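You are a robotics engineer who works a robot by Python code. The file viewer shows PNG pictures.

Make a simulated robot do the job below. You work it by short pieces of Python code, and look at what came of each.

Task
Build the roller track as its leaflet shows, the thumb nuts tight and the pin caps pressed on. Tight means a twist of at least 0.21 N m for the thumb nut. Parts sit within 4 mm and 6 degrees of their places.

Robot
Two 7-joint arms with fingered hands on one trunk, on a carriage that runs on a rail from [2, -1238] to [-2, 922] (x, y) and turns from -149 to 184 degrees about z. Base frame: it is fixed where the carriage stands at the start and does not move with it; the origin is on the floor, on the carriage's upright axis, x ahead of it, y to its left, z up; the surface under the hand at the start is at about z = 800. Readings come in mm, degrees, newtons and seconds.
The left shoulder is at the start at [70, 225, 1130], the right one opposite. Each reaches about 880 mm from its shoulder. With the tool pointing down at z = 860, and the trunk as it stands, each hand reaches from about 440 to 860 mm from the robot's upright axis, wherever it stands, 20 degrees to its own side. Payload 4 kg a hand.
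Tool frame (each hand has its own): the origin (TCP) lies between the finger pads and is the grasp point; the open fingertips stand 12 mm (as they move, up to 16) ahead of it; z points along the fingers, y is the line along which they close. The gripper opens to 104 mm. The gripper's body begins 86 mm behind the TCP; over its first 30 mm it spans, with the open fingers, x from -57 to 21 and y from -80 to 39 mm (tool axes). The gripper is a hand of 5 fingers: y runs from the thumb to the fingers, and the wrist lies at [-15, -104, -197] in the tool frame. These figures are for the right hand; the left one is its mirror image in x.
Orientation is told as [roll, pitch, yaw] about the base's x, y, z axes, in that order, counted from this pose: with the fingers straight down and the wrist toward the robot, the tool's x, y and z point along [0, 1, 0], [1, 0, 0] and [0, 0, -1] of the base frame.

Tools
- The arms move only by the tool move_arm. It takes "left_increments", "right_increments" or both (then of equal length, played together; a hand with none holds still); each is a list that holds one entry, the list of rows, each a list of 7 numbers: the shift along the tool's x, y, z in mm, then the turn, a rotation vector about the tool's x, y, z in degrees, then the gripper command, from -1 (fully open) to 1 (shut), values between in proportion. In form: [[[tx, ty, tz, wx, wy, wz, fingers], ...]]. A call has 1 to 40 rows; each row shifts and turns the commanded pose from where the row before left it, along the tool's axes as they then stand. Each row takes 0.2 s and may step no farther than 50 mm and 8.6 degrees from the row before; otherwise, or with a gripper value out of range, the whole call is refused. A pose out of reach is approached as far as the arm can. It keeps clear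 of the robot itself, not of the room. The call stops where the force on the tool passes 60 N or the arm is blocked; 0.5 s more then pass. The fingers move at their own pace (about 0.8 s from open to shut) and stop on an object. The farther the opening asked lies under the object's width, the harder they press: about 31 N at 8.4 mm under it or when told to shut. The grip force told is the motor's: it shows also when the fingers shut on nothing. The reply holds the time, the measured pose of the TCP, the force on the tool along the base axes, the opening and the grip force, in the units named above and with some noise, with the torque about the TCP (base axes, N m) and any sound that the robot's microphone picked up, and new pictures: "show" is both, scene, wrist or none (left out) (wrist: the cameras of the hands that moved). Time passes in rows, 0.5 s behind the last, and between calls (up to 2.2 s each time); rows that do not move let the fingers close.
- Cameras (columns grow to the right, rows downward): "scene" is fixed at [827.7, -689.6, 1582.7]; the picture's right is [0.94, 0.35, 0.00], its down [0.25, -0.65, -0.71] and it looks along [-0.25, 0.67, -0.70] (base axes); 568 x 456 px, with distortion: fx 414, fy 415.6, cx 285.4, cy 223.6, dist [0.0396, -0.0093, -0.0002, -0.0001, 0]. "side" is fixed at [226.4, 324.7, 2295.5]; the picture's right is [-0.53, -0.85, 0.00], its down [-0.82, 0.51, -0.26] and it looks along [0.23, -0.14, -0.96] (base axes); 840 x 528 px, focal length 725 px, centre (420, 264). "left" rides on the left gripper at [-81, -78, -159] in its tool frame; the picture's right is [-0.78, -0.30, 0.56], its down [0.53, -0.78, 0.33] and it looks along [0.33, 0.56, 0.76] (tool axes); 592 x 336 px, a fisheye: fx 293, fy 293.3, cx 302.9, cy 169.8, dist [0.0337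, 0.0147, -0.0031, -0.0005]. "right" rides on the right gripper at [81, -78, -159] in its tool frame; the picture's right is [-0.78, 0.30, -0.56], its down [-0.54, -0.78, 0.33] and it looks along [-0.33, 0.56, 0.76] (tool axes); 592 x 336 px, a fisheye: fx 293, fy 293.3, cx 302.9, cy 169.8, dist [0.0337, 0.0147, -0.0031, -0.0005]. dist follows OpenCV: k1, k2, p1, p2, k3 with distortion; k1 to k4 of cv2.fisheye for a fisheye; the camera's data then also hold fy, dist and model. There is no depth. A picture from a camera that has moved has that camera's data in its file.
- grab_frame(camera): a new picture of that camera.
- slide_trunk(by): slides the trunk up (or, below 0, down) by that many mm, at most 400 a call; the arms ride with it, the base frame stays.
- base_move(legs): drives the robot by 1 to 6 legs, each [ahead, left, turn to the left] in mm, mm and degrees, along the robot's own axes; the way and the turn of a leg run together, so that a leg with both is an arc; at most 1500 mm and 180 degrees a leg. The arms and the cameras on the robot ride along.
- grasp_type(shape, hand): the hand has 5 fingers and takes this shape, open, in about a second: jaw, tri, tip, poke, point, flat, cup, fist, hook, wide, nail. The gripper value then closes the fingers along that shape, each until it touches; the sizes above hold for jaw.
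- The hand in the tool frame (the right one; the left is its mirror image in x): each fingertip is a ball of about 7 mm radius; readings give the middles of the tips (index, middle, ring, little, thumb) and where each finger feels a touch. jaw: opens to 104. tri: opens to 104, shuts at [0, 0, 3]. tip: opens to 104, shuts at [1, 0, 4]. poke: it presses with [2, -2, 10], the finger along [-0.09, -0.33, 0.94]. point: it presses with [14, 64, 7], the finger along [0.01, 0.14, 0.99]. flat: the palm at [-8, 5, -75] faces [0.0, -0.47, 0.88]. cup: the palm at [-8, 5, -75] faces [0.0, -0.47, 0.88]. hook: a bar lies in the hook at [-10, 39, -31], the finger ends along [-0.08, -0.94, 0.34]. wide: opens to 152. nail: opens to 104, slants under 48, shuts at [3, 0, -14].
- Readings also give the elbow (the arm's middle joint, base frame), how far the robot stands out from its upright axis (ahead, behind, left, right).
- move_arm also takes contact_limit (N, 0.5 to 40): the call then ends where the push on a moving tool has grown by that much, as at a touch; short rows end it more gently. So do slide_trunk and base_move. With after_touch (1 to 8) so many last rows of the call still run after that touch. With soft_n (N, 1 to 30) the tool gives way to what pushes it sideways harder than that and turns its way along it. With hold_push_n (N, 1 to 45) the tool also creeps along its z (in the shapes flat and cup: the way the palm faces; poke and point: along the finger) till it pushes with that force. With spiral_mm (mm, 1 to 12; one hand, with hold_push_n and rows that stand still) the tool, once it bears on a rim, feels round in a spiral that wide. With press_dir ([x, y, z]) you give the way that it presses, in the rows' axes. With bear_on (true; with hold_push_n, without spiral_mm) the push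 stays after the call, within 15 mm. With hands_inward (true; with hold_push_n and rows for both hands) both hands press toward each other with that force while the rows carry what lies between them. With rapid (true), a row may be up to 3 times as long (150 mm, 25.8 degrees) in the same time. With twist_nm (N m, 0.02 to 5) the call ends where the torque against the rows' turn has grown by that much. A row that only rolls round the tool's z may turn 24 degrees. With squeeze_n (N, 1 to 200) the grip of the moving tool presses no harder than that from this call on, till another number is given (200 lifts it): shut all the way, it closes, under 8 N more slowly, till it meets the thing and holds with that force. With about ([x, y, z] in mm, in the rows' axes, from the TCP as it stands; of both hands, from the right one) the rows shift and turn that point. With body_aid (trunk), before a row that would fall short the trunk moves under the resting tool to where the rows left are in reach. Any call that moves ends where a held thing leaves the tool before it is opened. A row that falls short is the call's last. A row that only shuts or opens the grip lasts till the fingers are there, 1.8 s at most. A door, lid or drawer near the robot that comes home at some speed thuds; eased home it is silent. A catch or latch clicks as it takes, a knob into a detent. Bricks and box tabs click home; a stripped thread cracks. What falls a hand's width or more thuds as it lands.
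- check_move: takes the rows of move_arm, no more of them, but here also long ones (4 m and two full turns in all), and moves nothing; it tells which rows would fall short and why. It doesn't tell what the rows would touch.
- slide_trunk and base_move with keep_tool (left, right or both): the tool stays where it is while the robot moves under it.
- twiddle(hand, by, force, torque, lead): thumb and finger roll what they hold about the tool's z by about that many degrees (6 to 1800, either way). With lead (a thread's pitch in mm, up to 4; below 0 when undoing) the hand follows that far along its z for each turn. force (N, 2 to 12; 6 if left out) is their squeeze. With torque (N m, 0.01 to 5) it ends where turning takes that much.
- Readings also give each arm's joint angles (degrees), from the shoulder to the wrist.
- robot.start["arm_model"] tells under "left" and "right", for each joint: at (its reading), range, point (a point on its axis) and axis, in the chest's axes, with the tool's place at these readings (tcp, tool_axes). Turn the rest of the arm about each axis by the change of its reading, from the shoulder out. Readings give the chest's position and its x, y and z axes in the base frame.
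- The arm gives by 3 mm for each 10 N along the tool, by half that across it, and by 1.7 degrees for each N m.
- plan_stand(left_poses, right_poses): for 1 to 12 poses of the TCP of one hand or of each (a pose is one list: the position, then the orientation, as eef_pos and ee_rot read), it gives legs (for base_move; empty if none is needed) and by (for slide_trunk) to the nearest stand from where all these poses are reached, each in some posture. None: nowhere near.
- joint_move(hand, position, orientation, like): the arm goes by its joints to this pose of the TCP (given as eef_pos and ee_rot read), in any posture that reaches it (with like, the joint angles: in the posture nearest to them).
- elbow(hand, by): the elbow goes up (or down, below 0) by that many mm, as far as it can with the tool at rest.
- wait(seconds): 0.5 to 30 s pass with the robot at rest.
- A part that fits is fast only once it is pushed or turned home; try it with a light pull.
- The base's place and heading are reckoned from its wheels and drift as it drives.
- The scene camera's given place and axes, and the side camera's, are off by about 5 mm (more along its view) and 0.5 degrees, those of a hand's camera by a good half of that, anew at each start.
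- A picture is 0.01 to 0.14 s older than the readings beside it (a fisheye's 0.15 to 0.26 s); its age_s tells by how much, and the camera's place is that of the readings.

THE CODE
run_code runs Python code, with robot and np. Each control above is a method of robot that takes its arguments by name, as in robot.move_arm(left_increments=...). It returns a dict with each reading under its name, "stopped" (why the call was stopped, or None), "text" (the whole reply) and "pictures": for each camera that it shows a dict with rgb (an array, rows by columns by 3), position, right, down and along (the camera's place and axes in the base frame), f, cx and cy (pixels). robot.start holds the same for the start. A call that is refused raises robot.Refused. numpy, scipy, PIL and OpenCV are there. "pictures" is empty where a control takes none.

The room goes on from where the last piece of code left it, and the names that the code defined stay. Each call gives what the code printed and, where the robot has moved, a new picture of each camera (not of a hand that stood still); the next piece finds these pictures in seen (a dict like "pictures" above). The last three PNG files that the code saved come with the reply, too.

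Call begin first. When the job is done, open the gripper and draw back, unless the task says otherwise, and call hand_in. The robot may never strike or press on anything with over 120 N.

Request:
begin()

```text
The code runs in /workdir/runs/start0.
time_s: 0.0
left_eef_pos: [558.9, 220.8, 1128.1]
left_ee_rot: [0.1, -0.1, -0.1]
left_force: [0.2, 0.5, 0.2]
left_ft_torque: [-0.02, 0.0, -0.01]
left_width: 103.6
left_grasp_force: 0.1
left_shape: jaw
left_fingertips: [[-6.5, 58.3, 3.5], [10.7, 59.2, 3.6], [27.8, 59.8, -0.3], [43.1, 57.0, -18.4], [-0.1, -58.4, 1.9]]
left_joint angles: [85.4, 43.5, -47.3, 105.5, 64.0, -107.1, 46.9]
left_elbow: [330.2, 450.1, 1124.5]
right_eef_pos: [581.2, -190.6, 1077.4]
right_ee_rot: [0.0, 0.0, 0.0]
right_force: [-0.1, -0.5, 0.7]
right_ft_torque: [0.02, -0.01, -0.01]
right_width: 103.6
right_grasp_force: 0.2
right_shape: jaw
right_fingertips: [[6.2, 57.6, 2.9], [-11.7, 58.6, 3.6], [-28.4, 59.2, 0.0], [-43.2, 57.3, -18.9], [-0.4, -59.9, 2.4]]
right_joint angles: [84.5, 42.9, -56.8, 105.5, -118.5, 98.6, -128.6]
right_elbow: [332.7, -443.3, 1117.4]
trunk travel left (down, up): [-625.0, 315.0]
robot x, y, heading: [5.1, 5.6, 0.0]
stands out: [657.0, 228.0, 1142.0, 1458.0]
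chest position: [0.0, -0.8, 1130.8]
chest axes: [[1.0, 0.0, 0.0], [0.0, 1.0, 0.0], [0.0, 0.0, 1.0]]
at 0 s; pictures: scene, right, left, side
```

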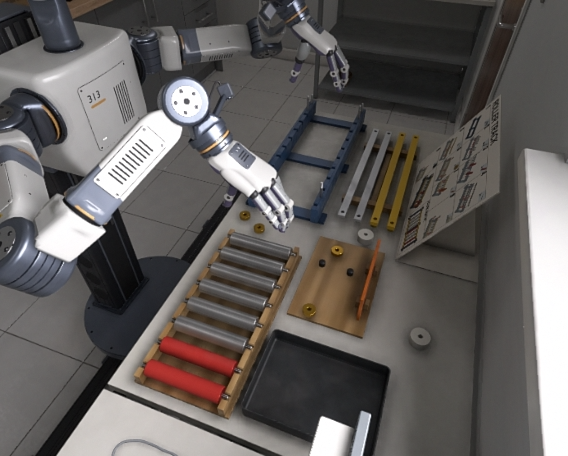

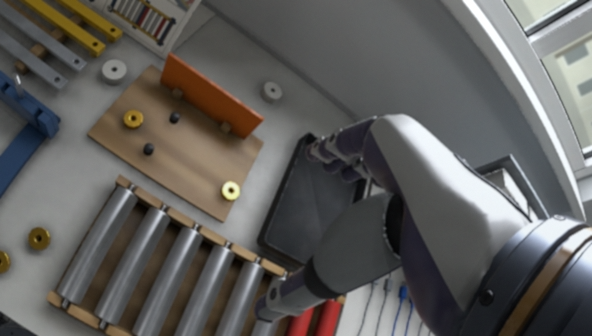

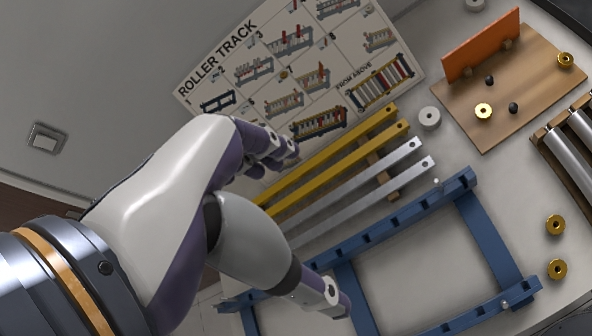

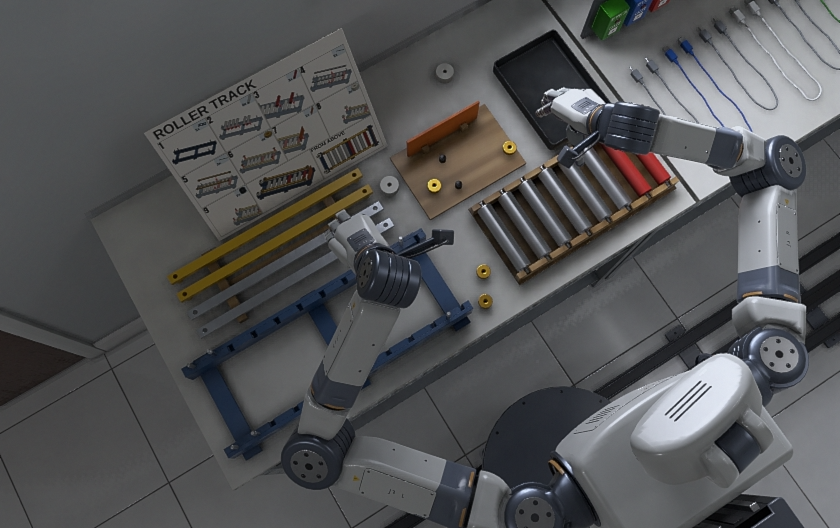

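```python
import numpy as np, cv2, json
from PIL import Image
S=robot.start
print(S.keys())
for k,v in S['pictures'].items():
    print(k,{a:(b if a!='rgb' else b.shape) for a,b in v.items()})
print(json.dumps(S['arm_model'],default=str))
def save(rgb,name,scale=2,crop=None):
    im=Image.fromarray(rgb)
    if crop: im=im.crop(crop)
    im=im.resize((int(im.width*scale),int(im.height*scale)),Image.LANCZOS)
    im.save(name)
save(S['pictures']['side']['rgb'],'a.png',4,(130,15,400,255))
save(S['pictures']['left']['rgb'],'b.png',4,(160,0,440,190))
save(S['pictures']['side']['rgb'],'c.png',3,(140,130,540,480))
```

```text
dict_keys(['stopped', 'text', 'time_s', 'left_eef_pos', 'left_ee_rot', 'left_force', 'left_ft_torque', 'left_width', 'left_grasp_force', 'left_shape', 'left_fingertips', 'left_joint angles', 'left_elbow', 'right_eef_pos', 'right_ee_rot', 'right_force', 'right_ft_torque', 'right_width', 'right_grasp_force', 'right_shape', 'right_fingertips', 'right_joint angles', 'right_elbow', 'trunk travel left (down, up)', 'robot x, y, heading', 'stands out', 'chest position', 'chest axes', 'pictures', 'arm_model'])
scene {'position': array([ 827.7, -689.6, 1582.7]), 'right': array([0.9354, 0.3537, 0.    ]), 'down': array([ 0.2475, -0.6545, -0.7144]), 'along': array([-0.2527,  0.6682, -0.6997]), 'f': 414.0, 'cx': 285.4, 'cy': 223.6, 'fy': 415.6, 'dist': array([ 0.0396, -0.0093, -0.0002, -0.0001,  0.    ]), 'model': 'radial', 'age_s': 0.098, 'rgb': (456, 568, 3)}
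right {'position': array([ 502.5, -110.5, 1236.4]), 'right': array([ 0.2955, -0.7757,  0.5578]), 'down': array([-0.7761, -0.5353, -0.3332]), 'along': array([ 0.5571, -0.3344, -0.7601]), 'f': 293.0, 'cx': 302.9, 'cy': 169.8, 'fy': 293.3, 'dist': array([ 0.0337,  0.0147, -0.0031, -0.0005]), 'model': 'fisheye', 'age_s': 0.218, 'rgb': (336, 592, 3)}
left {'position': array([ 480.6,  139.1, 1287.9]), 'right': array([-0.2954, -0.7766, -0.5565]), 'down': array([-0.7772,  0.534 , -0.3328]), 'along': array([ 0.5556,  0.3342, -0.7614]), 'f': 293.0, 'cx': 302.9, 'cy': 169.8, 'fy': 293.3, 'dist': array([ 0.0337,  0.0147, -0.0031, -0.0005]), 'model': 'fisheye', 'age_s': 0.196, 'rgb': (336, 592, 3)}
side {'position': array([ 226.4,  324.7, 2295.5]), 'right': array([-0.5251, -0.851 ,  0.    ]), 'down': array([-0.8207,  0.5064, -0.2645]), 'along': array([ 0.2251, -0.1389, -0.9644]), 'f': 725.3, 'cx': 420.0, 'cy': 264.0, 'age_s': 0.107, 'rgb': (528, 840, 3)}
{"left": {"at": [85.37, 43.49, -47.29, 105.49, 64.02, -107.06, 46.86], "range": [[-66.0, 170.0], [-23.0, 147.0], [-147.0, 147.0], [2.0, 144.0], [-164.0, 164.0], [-115.0, 115.0], [-172.0, 172.0]], "point": [[70.0, 155.0, 0.0], [70.0, 225.0, 0.0], [143.7, 295.2, -6.0], [327.0, 448.3, -7.2], [379.3, 387.3, 59.3], [454.5, 235.5, 195.9], [487.6, 235.5, 152.0]], "axis": [[0.0, -1.0, 0.0], [0.0808, 0.0, 0.9967], [-0.7231, -0.6883, 0.0586], [0.4059, -0.492, -0.7702], [-0.3455, 0.6976, -0.6277], [-0.5828, -0.6838, -0.4391], [-0.6018, 0.0, 0.7987]], "slides": [false, false, false, false, false, false, false], "tcp": [558.9, 220.5, -1.3], "tool_axes": [[0.0, 1.0, 0.0], [1.0, 0.0, 0.0], [0.0, 0.0, -1.0]]}, "right": {"at": [84.49, 42.93, -56.8, 105.52, -118.5, 98.63, -128.62], "range": [[-66.0, 170.0], [-23.0, 147.0], [-147.0, 147.0], [2.0, 144.0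], [-164.0, 164.0], [-115.0, 115.0], [-172.0, 172.0]], "point": [[70.0, -155.0, 0.0], [70.0, -225.0, 0.0], [144.3, -294.5, -7.2], [330.2, -444.3, -14.1], [388.7, -375.1, 37.5], [476.3, -207.0, 144.4], [509.4, -207.0, 100.4]], "axis": [[0.0, -1.0, 0.0], [-0.096, 0.0, -0.9954], [0.7288, -0.6811, -0.0703], [-0.2909, -0.4009, 0.8687], [0.4023, 0.7725, 0.4912], [-0.6241, 0.624, -0.4703], [0.6019, 0.0001, -0.7986]], "slides": [false, false, false, false, false, false, false], "tcp": [580.7, -192.0, -52.9], "tool_axes": [[-0.0002, 1.0, 0.0], [1.0, 0.0002, 0.0001], [0.0001, 0.0, -1.0]]}}
at 0 s; pictures: a.png, b.png, c.png
```

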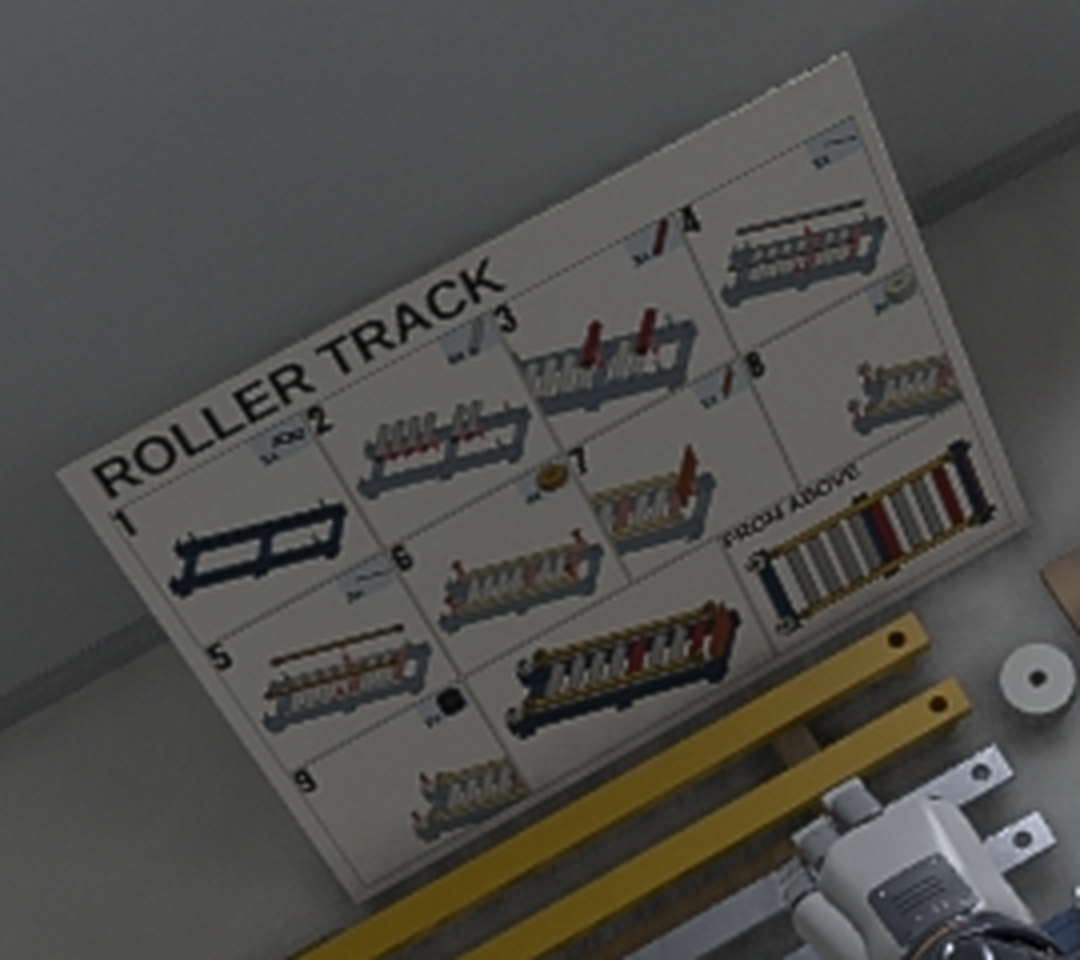

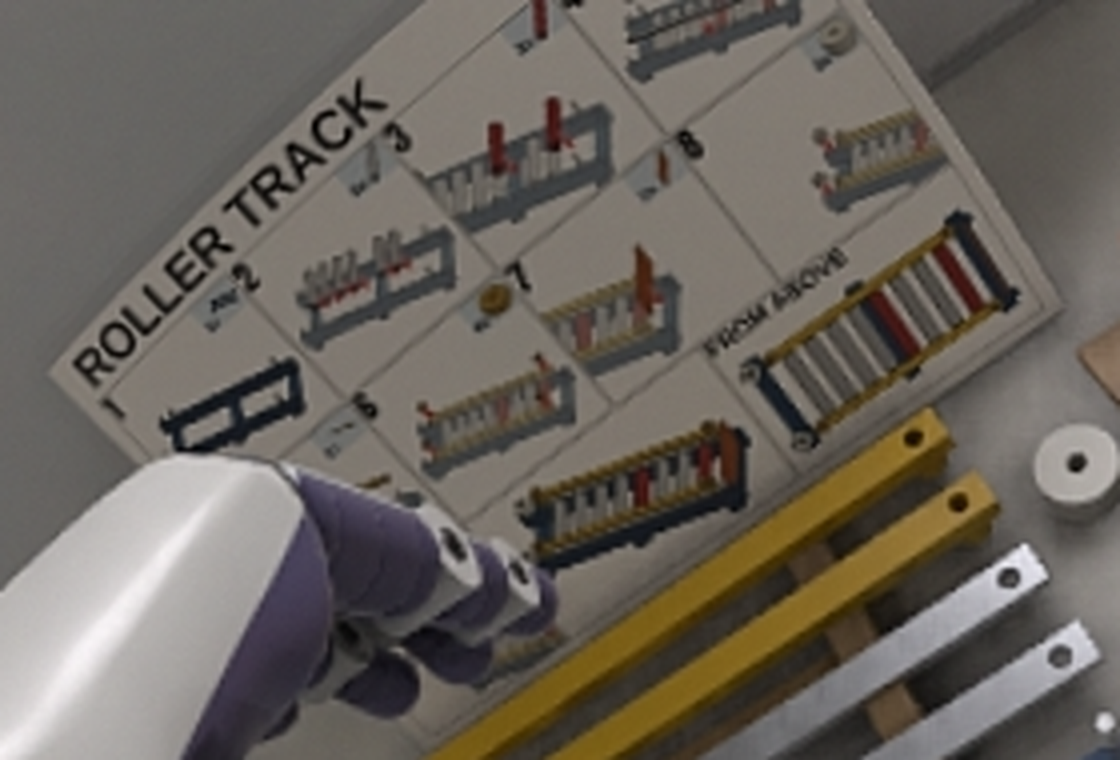

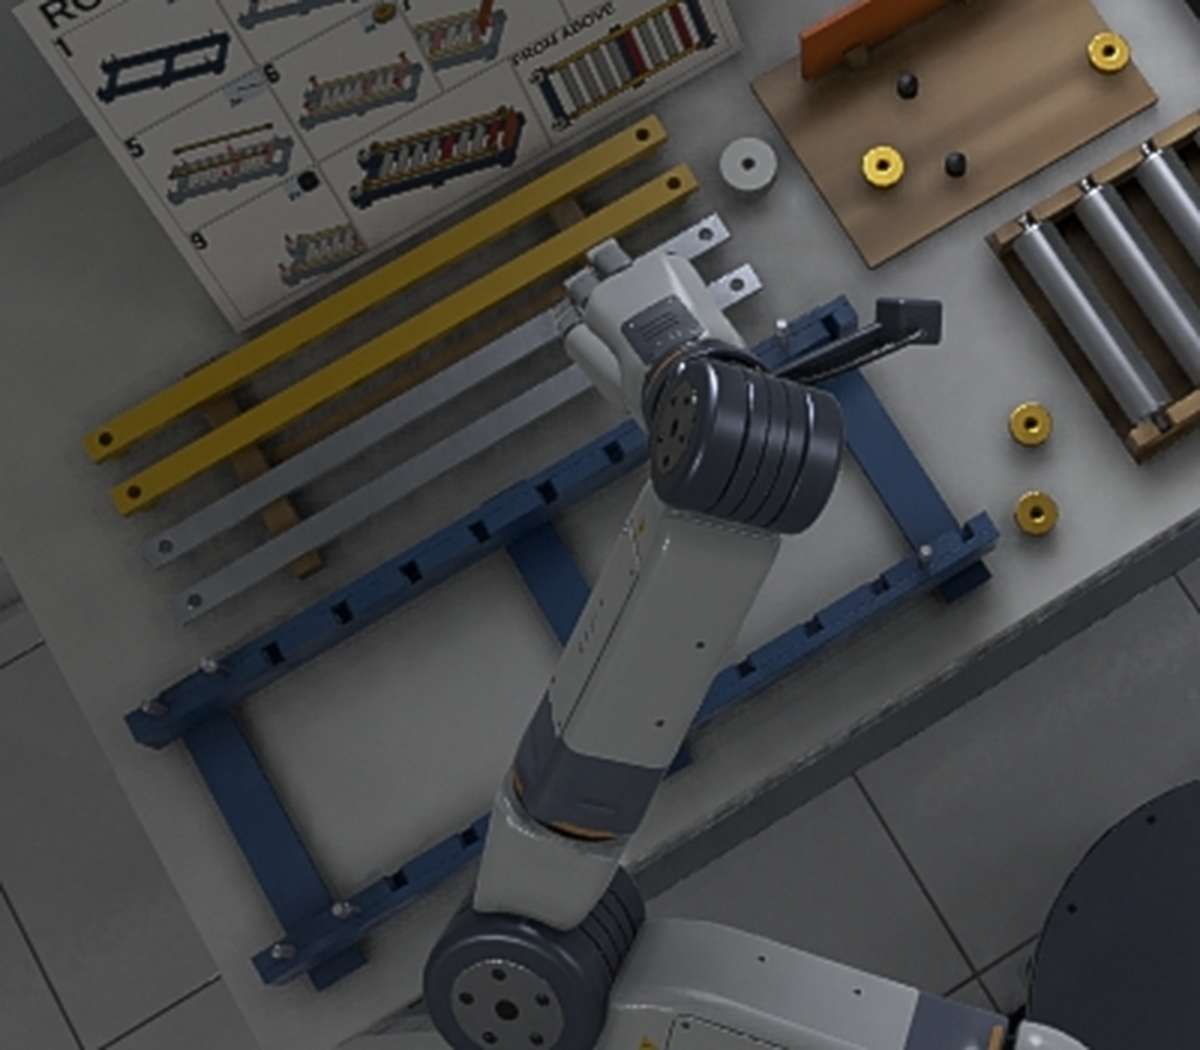

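```python
from scipy.spatial.transform import Rotation as Rot
np.set_printoptions(precision=1,suppress=True,linewidth=150)
R0=np.array([[0,1,0],[1,0,0],[0,0,-1.]]).T
def Rof(rpy): return Rot.from_euler('xyz',rpy,degrees=True).as_matrix()@R0
def rpyof(R): return Rot.from_matrix(R@R0.T).as_euler('xyz',degrees=True)
def camR(c): return np.array([c['right'],c['down'],c['along']])
def camK(c): return np.array([[c['f'],0,c['cx']],[0,c.get('fy',c['f']),c['cy']],[0,0,1.]])
def proj(c,P):
    P=np.atleast_2d(np.array(P,float)); X=(P-np.array(c['position']))@camR(c).T
    m=c.get('model')
    if m=='fisheye':
        r=np.hypot(X[:,0],X[:,1]); th=np.arctan2(r,X[:,2]); k=c['dist']
        td=th*(1+k[0]*th**2+k[1]*th**4+k[2]*th**6+k[3]*th**8)
        s=td/np.maximum(r,1e-9)
        return np.c_[c['f']*X[:,0]*s+c['cx'],c['fy']*X[:,1]*s+c['cy']]
    d=np.array(c['dist'],float) if m=='radial' else np.zeros(5)
    return cv2.projectPoints(X.reshape(-1,1,3),np.zeros(3),np.zeros(3),camK(c),d)[0].reshape(-1,2)
def ray(c,uv):
    uv=np.atleast_2d(np.array(uv,float)); m=c.get('model')
    if m=='fisheye':
        x=(uv[:,0]-c['cx'])/c['f']; y=(uv[:,1]-c['cy'])/c['fy']; td=np.hypot(x,y); k=c['dist']; th=td.copy()
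        for i in range(20): th=td/(1+k[0]*th**2+k[1]*th**4+k[2]*th**6+k[3]*th**8)
        s=np.sin(th)/np.maximum(td,1e-9); d=np.c_[x*s,y*s,np.cos(th)]
    else:
        dd=np.array(c['dist'],float) if m=='radial' else np.zeros(5)
        n=cv2.undistortPoints(uv.reshape(-1,1,2),camK(c),dd).reshape(-1,2); d=np.c_[n,np.ones(len(n))]
    d=d@camR(c); return d/np.linalg.norm(d,axis=1,keepdims=True)
def onz(c,uv,z):
    d=ray(c,uv); p=np.array(c['position']); t=(z-p[2])/d[:,2]; return p+d*t[:,None]
def tri(obs):
    A=np.zeros((3,3));b=np.zeros(3);L=[]
    for c,uv in obs:
        d=ray(c,uv)[0];M=np.eye(3)-np.outer(d,d);A+=M;b+=M@np.array(c['position']);L.append((M,np.array(c['position'])))
    X=np.linalg.solve(A,b); return X,[round(float(np.linalg.norm(M@(X-p))),1) for M,p in L]
P=S['pictures']
print('leaflet')
print(tri([(P['side'],(144,133)),(P['left'],(172,93))]))
print(tri([(P['side'],(387,146)),(P['left'],(425,77)),(P['scene'],(396,258))]))
print(tri([(P['side'],(341.5,28)),(P['scene'],(499,194))]))
print('nuts')
print(tri([(P['side'],(434,185.5)),(P['left'],(483,111)),(P['right'],(133,119)),(P['scene'],(337,250))]))
print(tri([(P['side'],(509,147)),(P['left'],(565,59)),(P['right'],(231,190)),(P['scene'],(309,309))]))
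print(tri([(P['side'],(483.5,271)),(P['left'],(555,225)),(P['right'],(38,238)),(P['scene'],(259,227))]))
print('wheel',tri([(P['side'],(389,184.5)),(P['left'],(430,116)),(P['right'],(114,70)),(P['scene'],(366,234))]))
print(onz(P['side'],[(220,240),(387,146),(183,369),(225,452),(472,307),(424,230),(90,217),(232,488)],800))
```

```text
leaflet
(array([ 994. ,  450.4, 1067.2]), [0.6, 0.6])
(array([844.4,  31.1, 811.1]), [1.8, 1.5, 0.5])
(array([ 995.3,   27.8, 1063. ]), [1.2, 1.2])
nuts
(array([704.9,  -4.8, 823.7]), [1.2, 2.4, 2.1, 1.1])
(array([ 694.7, -192.3,  824.4]), [1.8, 1.6, 2.4, 0.8])
(array([489.7,   8. , 815.9]), [2.7, 1.8, 2.9, 1.3])
wheel (array([758.3,  75.9, 821.4]), [0.3, 1.6, 2.4, 1.0])
[[ 847.7  448.3  800. ]
 [ 847.3   28.4  800. ]
 [ 640.8  641.6  800. ]
 [ 448.7  644.9  800. ]
 [ 438.2   65.5  800. ]
 [ 635.9   61.8  800. ]
 [1042.9  664.9  800. ]
 [ 380.4  665.1  800. ]]
at 0 s; pictures: none, as the robot has not moved
```

```python
ST=dict(S)
G={'left':-1.0,'right':-1.0}
def upd(r):
    for k,v in r.items():
        if k not in('pictures',): ST[k]=v
    return r
def pose(h): return np.array(ST[h+'_eef_pos'],float),Rof(ST[h+'_ee_rot'])
def mkrows(p0,Ra,p1,Rb,g,step=30,astep=7,n=None):
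    rv=Rot.from_matrix(Ra.T@Rb).as_rotvec(degrees=True)
    if n is None: n=max(1,int(np.ceil(np.linalg.norm(p1-p0)/step)),int(np.ceil(np.linalg.norm(rv)/astep)))
    rows=[];R=Ra.copy()
    for i in range(n):
        t=R.T@((p1-p0)/n); rows.append([*map(float,t),*map(float,rv/n),float(g)])
        R=R@Rot.from_rotvec(rv/n,degrees=True).as_matrix()
    return rows
def brief(h,r=None):
    r=r or ST
    s=f"{h}: p={np.round(r[h+'_eef_pos'],1).tolist()} rot={np.round(r[h+'_ee_rot'],1).tolist()} F={np.round(r[h+'_force'],1).tolist()} T={r[h+'_ft_torque']} w={r[h+'_width']} gf={r[h+'_grasp_force']} stop={r.get('stopped')}"
    return s
KNOWN=('time_s','left_','right_','trunk travel','robot x','stands out','chest ')
def extra(r):
    return ' | '.join(l for l in r['text'].split('\n') if l.strip() and (not l.startswith(KNOWN) or 'touch' in l or 'mean' in l))
def mv(h,rows,quiet=False,**kw):
    r=None
    for i in range(0,len(rows),40):
        r=upd(robot.move_arm(**{h+'_increments':[rows[i:i+40]]},**kw))
        if r['stopped']: break
    G[h]=rows[-1][6]
    if not quiet: print(brief(h,r),extra(r))
    return r
def goto(h,p=None,rpy=None,g=None,R=None,step=30,astep=7,still=0,quiet=False,**kw):
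    p0,Ra=pose(h)
    p1=p0 if p is None else np.array(p,float)
    Rb=R if R is not None else (Ra if rpy is None else Rof(rpy))
    g=G[h] if g is None else g
    rows=mkrows(p0,Ra,p1,Rb,g,step,astep)+[[0,0,0,0,0,0,float(g)]]*still
    return mv(h,rows,quiet=quiet,**kw)
def chk(h,p,rpy=None,R=None):
    p0,Ra=pose(h); Rb=R if R is not None else (Ra if rpy is None else Rof(rpy))
    rows=mkrows(p0,Ra,np.array(p,float),Rb,G[h],45,8)
    r=robot.check_move(**{h+'_increments':[rows]}); print(r['text']); return r
def grab(cam):
    r=robot.grab_frame(camera=cam); return r['pictures'][cam]
r=chk('left',[770,300,1000],[0,-10,0])
r=goto('left',[770,300,1000],[0,-10,0],g=1)
print(r['text'])
```

```text
every row is in reach
left fingertips at the last pose, as now bent (base frame): [[827.0, 294.0, 1007.0], [828.0, 311.0, 1006.0], [829.0, 328.0, 1010.0], [822.0, 343.0, 1029.0], [712.0, 300.0, 988.0]]
left: p=[769.1, 299.5, 998.7] rot=[0.0, -9.5, -0.2] F=[-0.2, -0.3, -0.4] T=[0.02, 0.0, 0.03] w=38.7 gf=0.1 stop=None left joints allow a turn about the tool's z of: [60.0, -90.0]
time_s: 2.4
left_eef_pos: [769.1, 299.5, 998.7]
left_ee_rot: [0.0, -9.5, -0.2]
left_force: [-0.2, -0.3, -0.4]
left_ft_torque: [0.02, 0.0, 0.03]
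left_width: 38.7
left_grasp_force: 0.1
left_shape: jaw
left_fingertips: [[-5.9, 22.8, 3.9], [10.5, 24.5, 4.7], [26.8, 26.5, -0.6], [42.7, 25.6, -11.6], [0.7, -29.4, 3.2]]
left_joint angles: [76.4, 36.7, -54.3, 66.8, 50.4, -66.9, 23.1]
left_elbow: [347.3, 415.7, 1076.5]
right_eef_pos: [581.1, -190.6, 1077.5]
right_ee_rot: [0.0, 0.0, 0.0]
right_force: [-0.5, -0.6, -1.4]
right_ft_torque: [-0.01, -0.02, -0.02]
right_width: 103.6
right_grasp_force: 0.2
right_shape: jaw
right_fingertips: [[6.2, 57.6, 2.9], [-11.7, 58.6, 3.6], [-28.4, 59.2, 0.0], [-43.2, 57.3, -18.9], [-0.4, -59.9, 2.4]]
right_joint angles: [84.6, 42.9, -56.9, 105.5, -118.4, 98.6, -128.6]
right_elbow: [332.7, -443.3, 1117.4]
left joints allow a turn about the tool's z of: [60.0, -90.0]
trunk travel left (down, up): [-625.0, 315.0]
robot x, y, heading: [5.1, 5.6, 0.0]
stands out: [826.0, 228.0, 1142.0, 1458.0]
chest position: [-0.1, -0.8, 1130.3]
chest axes: [[1.0, 0.0, 0.0], [0.0, 1.0, 0.0], [0.0, 0.0, 1.0]]
at 2 s; pictures: scene, left, side
```

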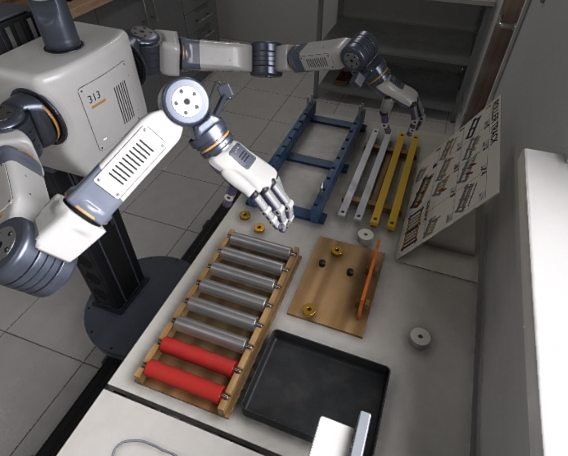

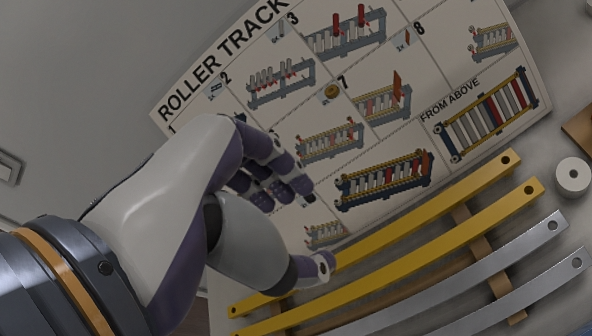

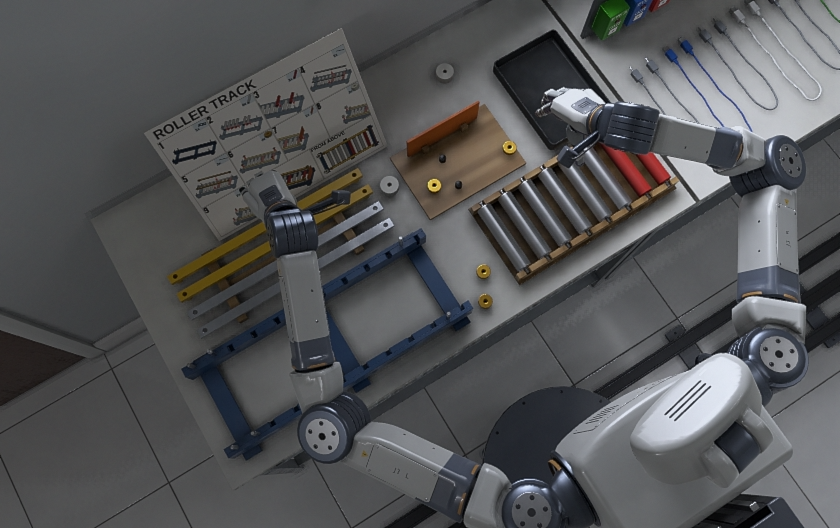

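```python
LO=np.array([995,451,1066.]); LU=np.array([0,-1,0.]); LV=np.array([845-995,0,808-1066.]); LH=np.linalg.norm(LV); LV/=LH
def rect(c,O,U,V,w,h,s=3,rgb=None):
    u,v=np.meshgrid(np.arange(int(w*s))/s,np.arange(int(h*s))/s)
    Pw=O+u.reshape(-1,1)*U+v.reshape(-1,1)*V
    uv=proj(c,Pw).astype(np.float32).reshape(u.shape+(2,))
    return cv2.remap(c['rgb'] if rgb is None else rgb,uv[...,0],uv[...,1],cv2.INTER_CUBIC)
def grabavg(cam,n=4):
    cs=[grab(cam) for i in range(n)]
    c=dict(cs[-1]); c['rgb']=np.mean([x['rgb'].astype(float) for x in cs],0).round().astype(np.uint8)
    for k in('position','right','down','along'): c[k]=np.mean([x[k] for x in cs],0)
    return c
def bright(a,g=1.6): return np.clip(a.astype(float)*g,0,255).astype(np.uint8)
LV_=[]
for i,(p,o) in enumerate([([830,290,950],[0,-15,0]),([830,420,950],[0,-15,0]),([830,350,900],[0,-10,0])]):
    r=goto('left',p,o,still=2)
    c=grabavg('left'); LV_.append(c)
    Image.fromarray(bright(rect(c,LO,LU,LV,425,300,3))).save(f'l{i}.png')
```

```text
left: p=[832.0, 290.5, 951.6] rot=[0.1, -15.4, 0.3] F=[0.9, -1.4, -0.9] T=[0.01, 0.0, -0.01] w=0.0 gf=31.0 stop=None left_mean force: [0.25, 0.2, -0.17] | right_mean force: [-0.18, 0.19, -0.11] | left joints allow a turn about the tool's z of: [40.0, -70.0]
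left: p=[830.5, 419.2, 949.4] rot=[0.0, -15.2, -0.2] F=[0.8, 0.5, -0.6] T=[-0.02, -0.02, 0.01] w=0.0 gf=31.1 stop=None left_mean force: [0.34, 0.17, -0.09] | right_mean force: [-0.45, 0.12, -0.08] | left joints allow a turn about the tool's z of: [10.0, -60.0]
left: p=[828.7, 349.5, 900.4] rot=[-0.4, -9.9, 0.3] F=[0.0, -0.5, -0.2] T=[0.04, -0.01, 0.0] w=0.0 gf=30.9 stop=None left_mean force: [0.16, -0.15, -0.14] | right_mean force: [0.22, 0.01, -0.02] | left joints allow a turn about the tool's z of: [10.0, -50.0]
at 8 s; pictures: scene, left, side, l0.png, l1.png, l2.png
```

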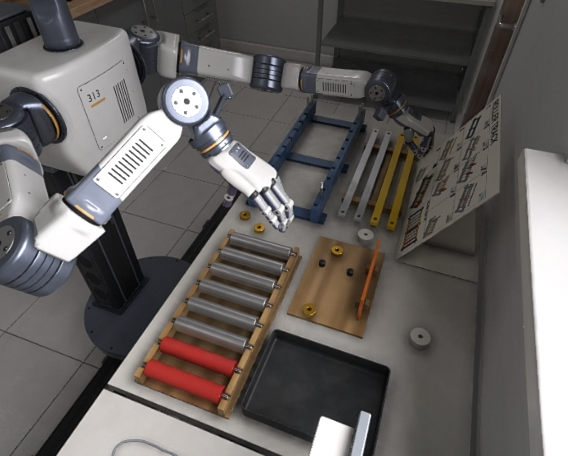

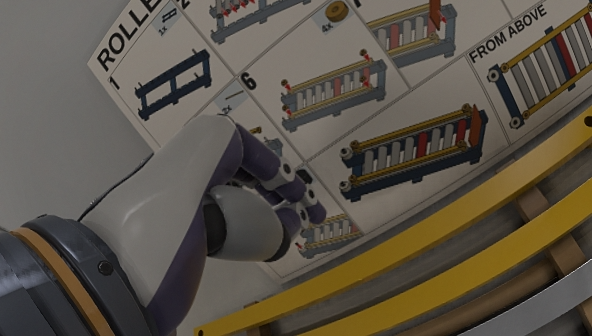

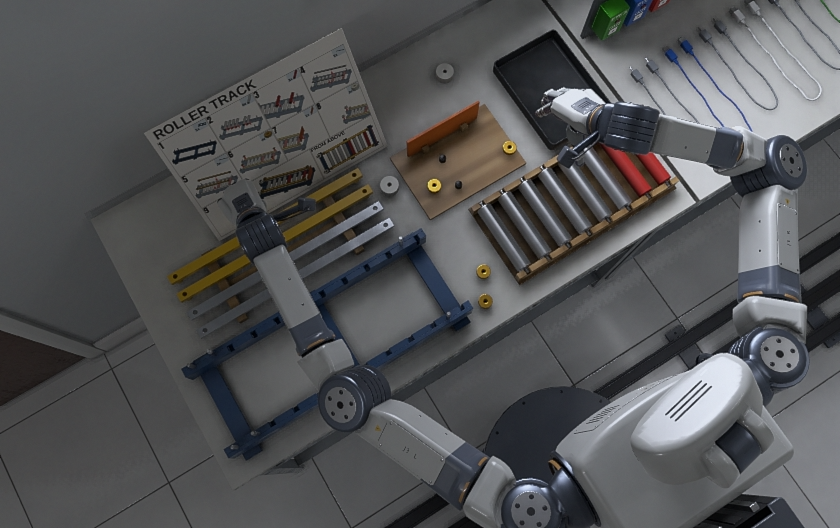

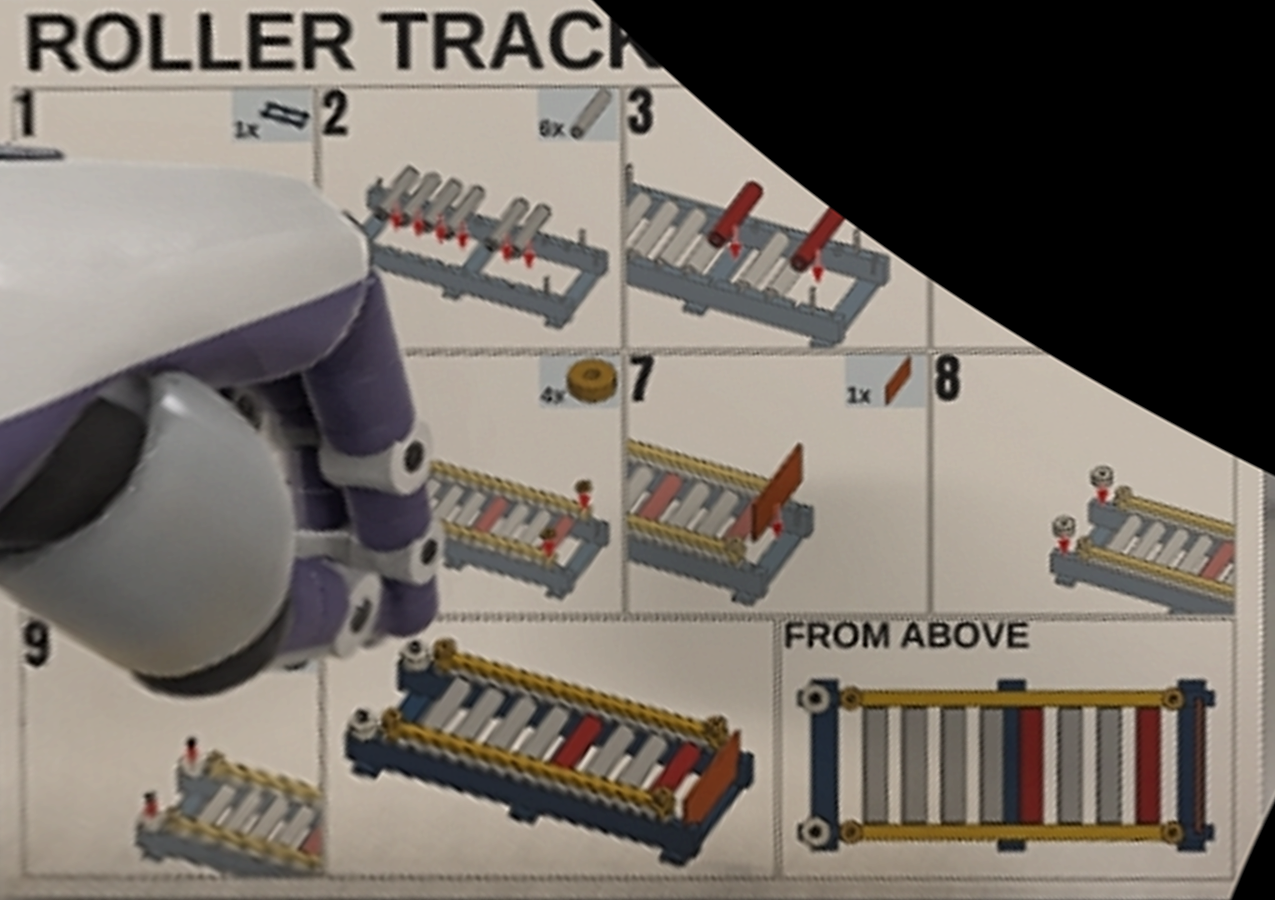

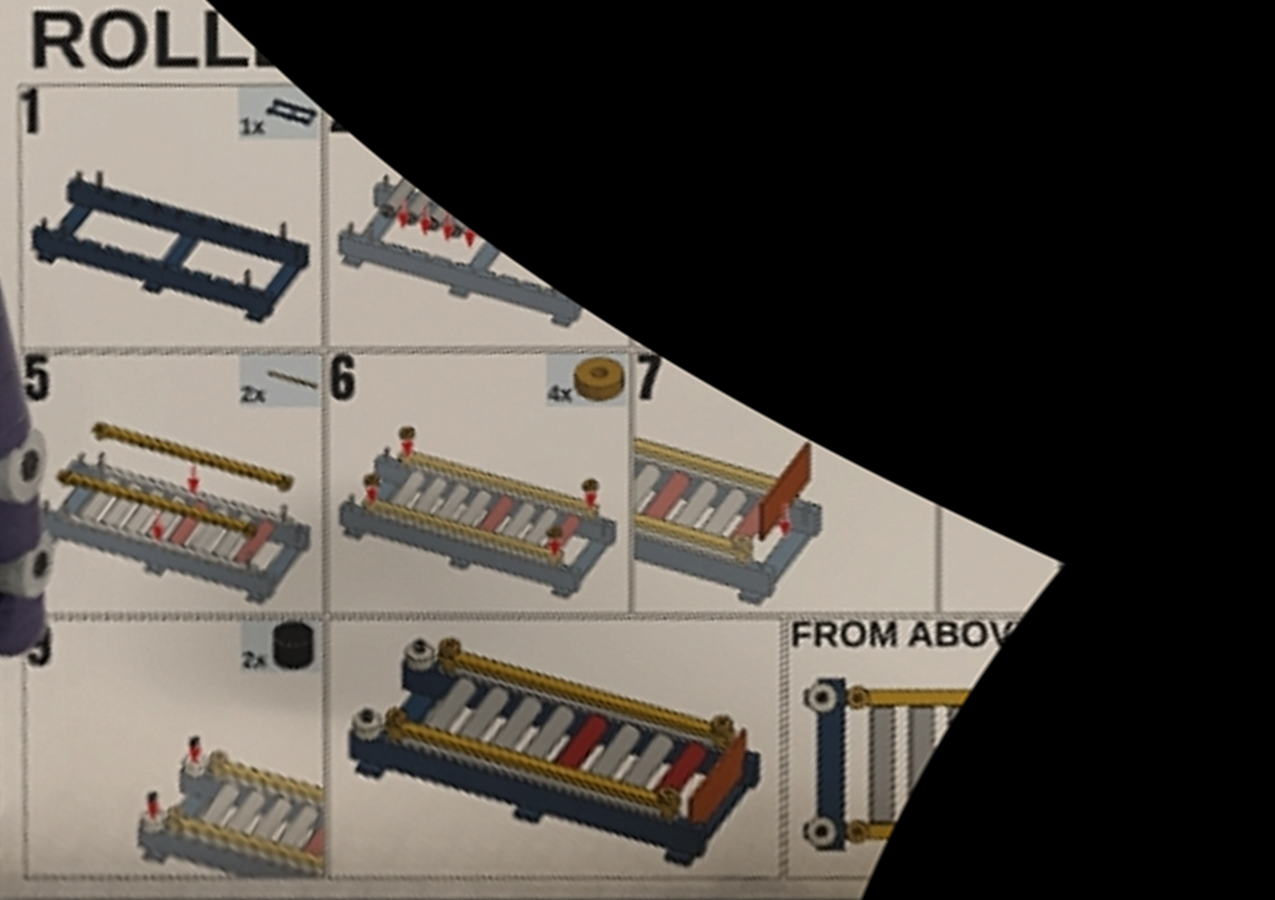

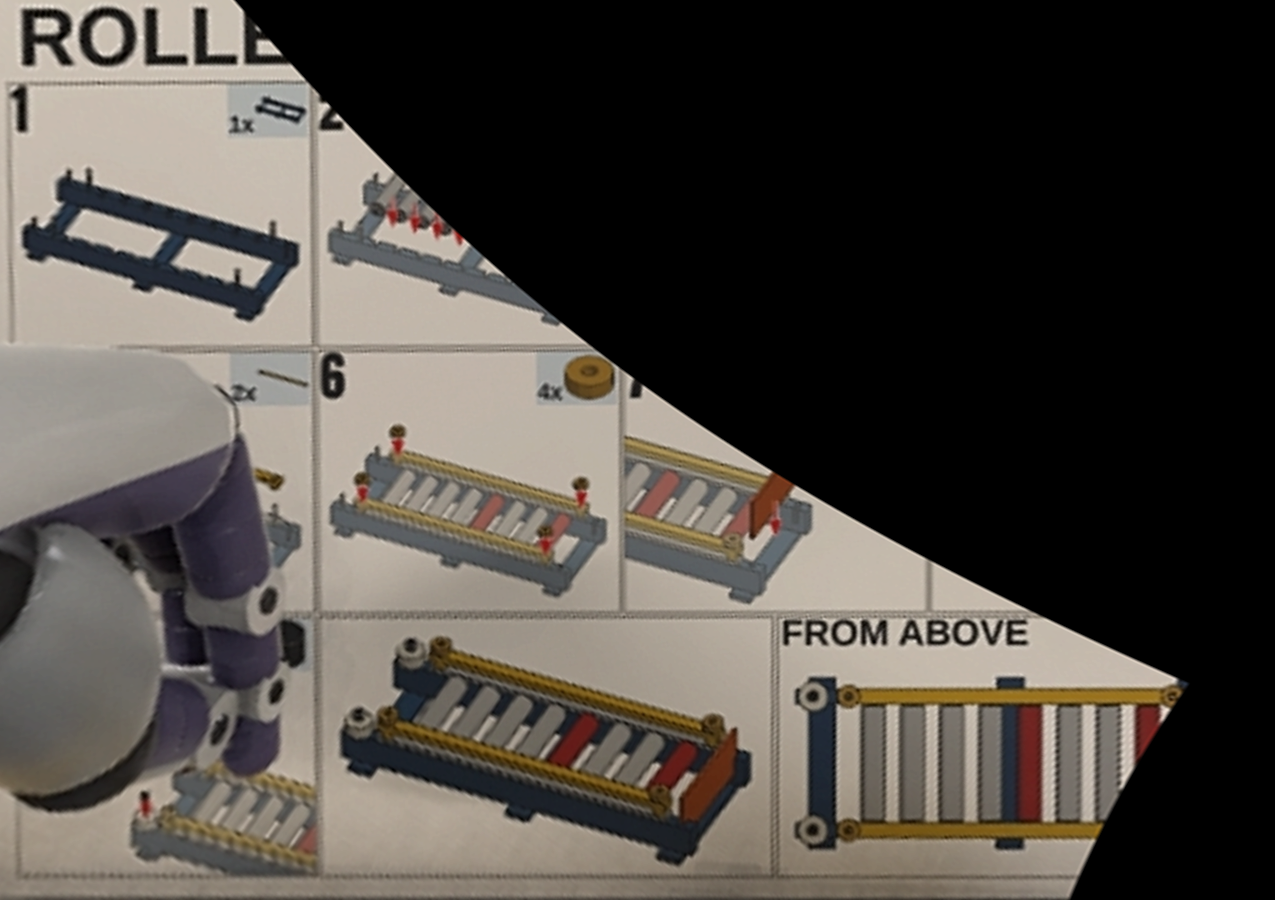

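```python
r=goto('left',[815,330,980],[0,-15,0])
for i,(p,o) in enumerate([([870,190,1020],[0,-25,0]),([850,230,960],[0,-20,0])]):
    r=goto('left',p,o,still=2)
    c=grabavg('left'); LV_.append(c)
    Image.fromarray(bright(rect(c,LO+LU*190,LU,LV,235,300,4.5))).save(f'l{i}.png')
```

```text
left: p=[814.0, 331.3, 980.7] rot=[0.4, -14.8, -0.4] F=[-0.2, 0.0, -0.5] T=[0.0, 0.03, 0.02] w=0.0 gf=31.0 stop=None left joints allow a turn about the tool's z of: [40.0, -70.0]
left: p=[870.0, 190.5, 1019.6] rot=[-0.2, -24.8, 0.2] F=[0.1, -0.3, 0.2] T=[-0.02, -0.03, 0.03] w=0.0 gf=31.1 stop=None left_mean force: [0.14, 0.03, 0.24] | right_mean force: [0.36, -0.21, -0.07] | left joints allow a turn about the tool's z of: [40.0, -50.0]
left: p=[850.0, 227.5, 960.8] rot=[-0.1, -20.3, 0.2] F=[-0.5, 0.1, -0.6] T=[-0.03, 0.02, 0.02] w=0.0 gf=31.4 stop=None left_mean force: [-0.01, 0.26, -0.08] | right_mean force: [-0.02, -0.29, -0.57] | left joints allow a turn about the tool's z of: [40.0, -60.0]
at 13 s; pictures: scene, left, side, l0.png, l1.png
```

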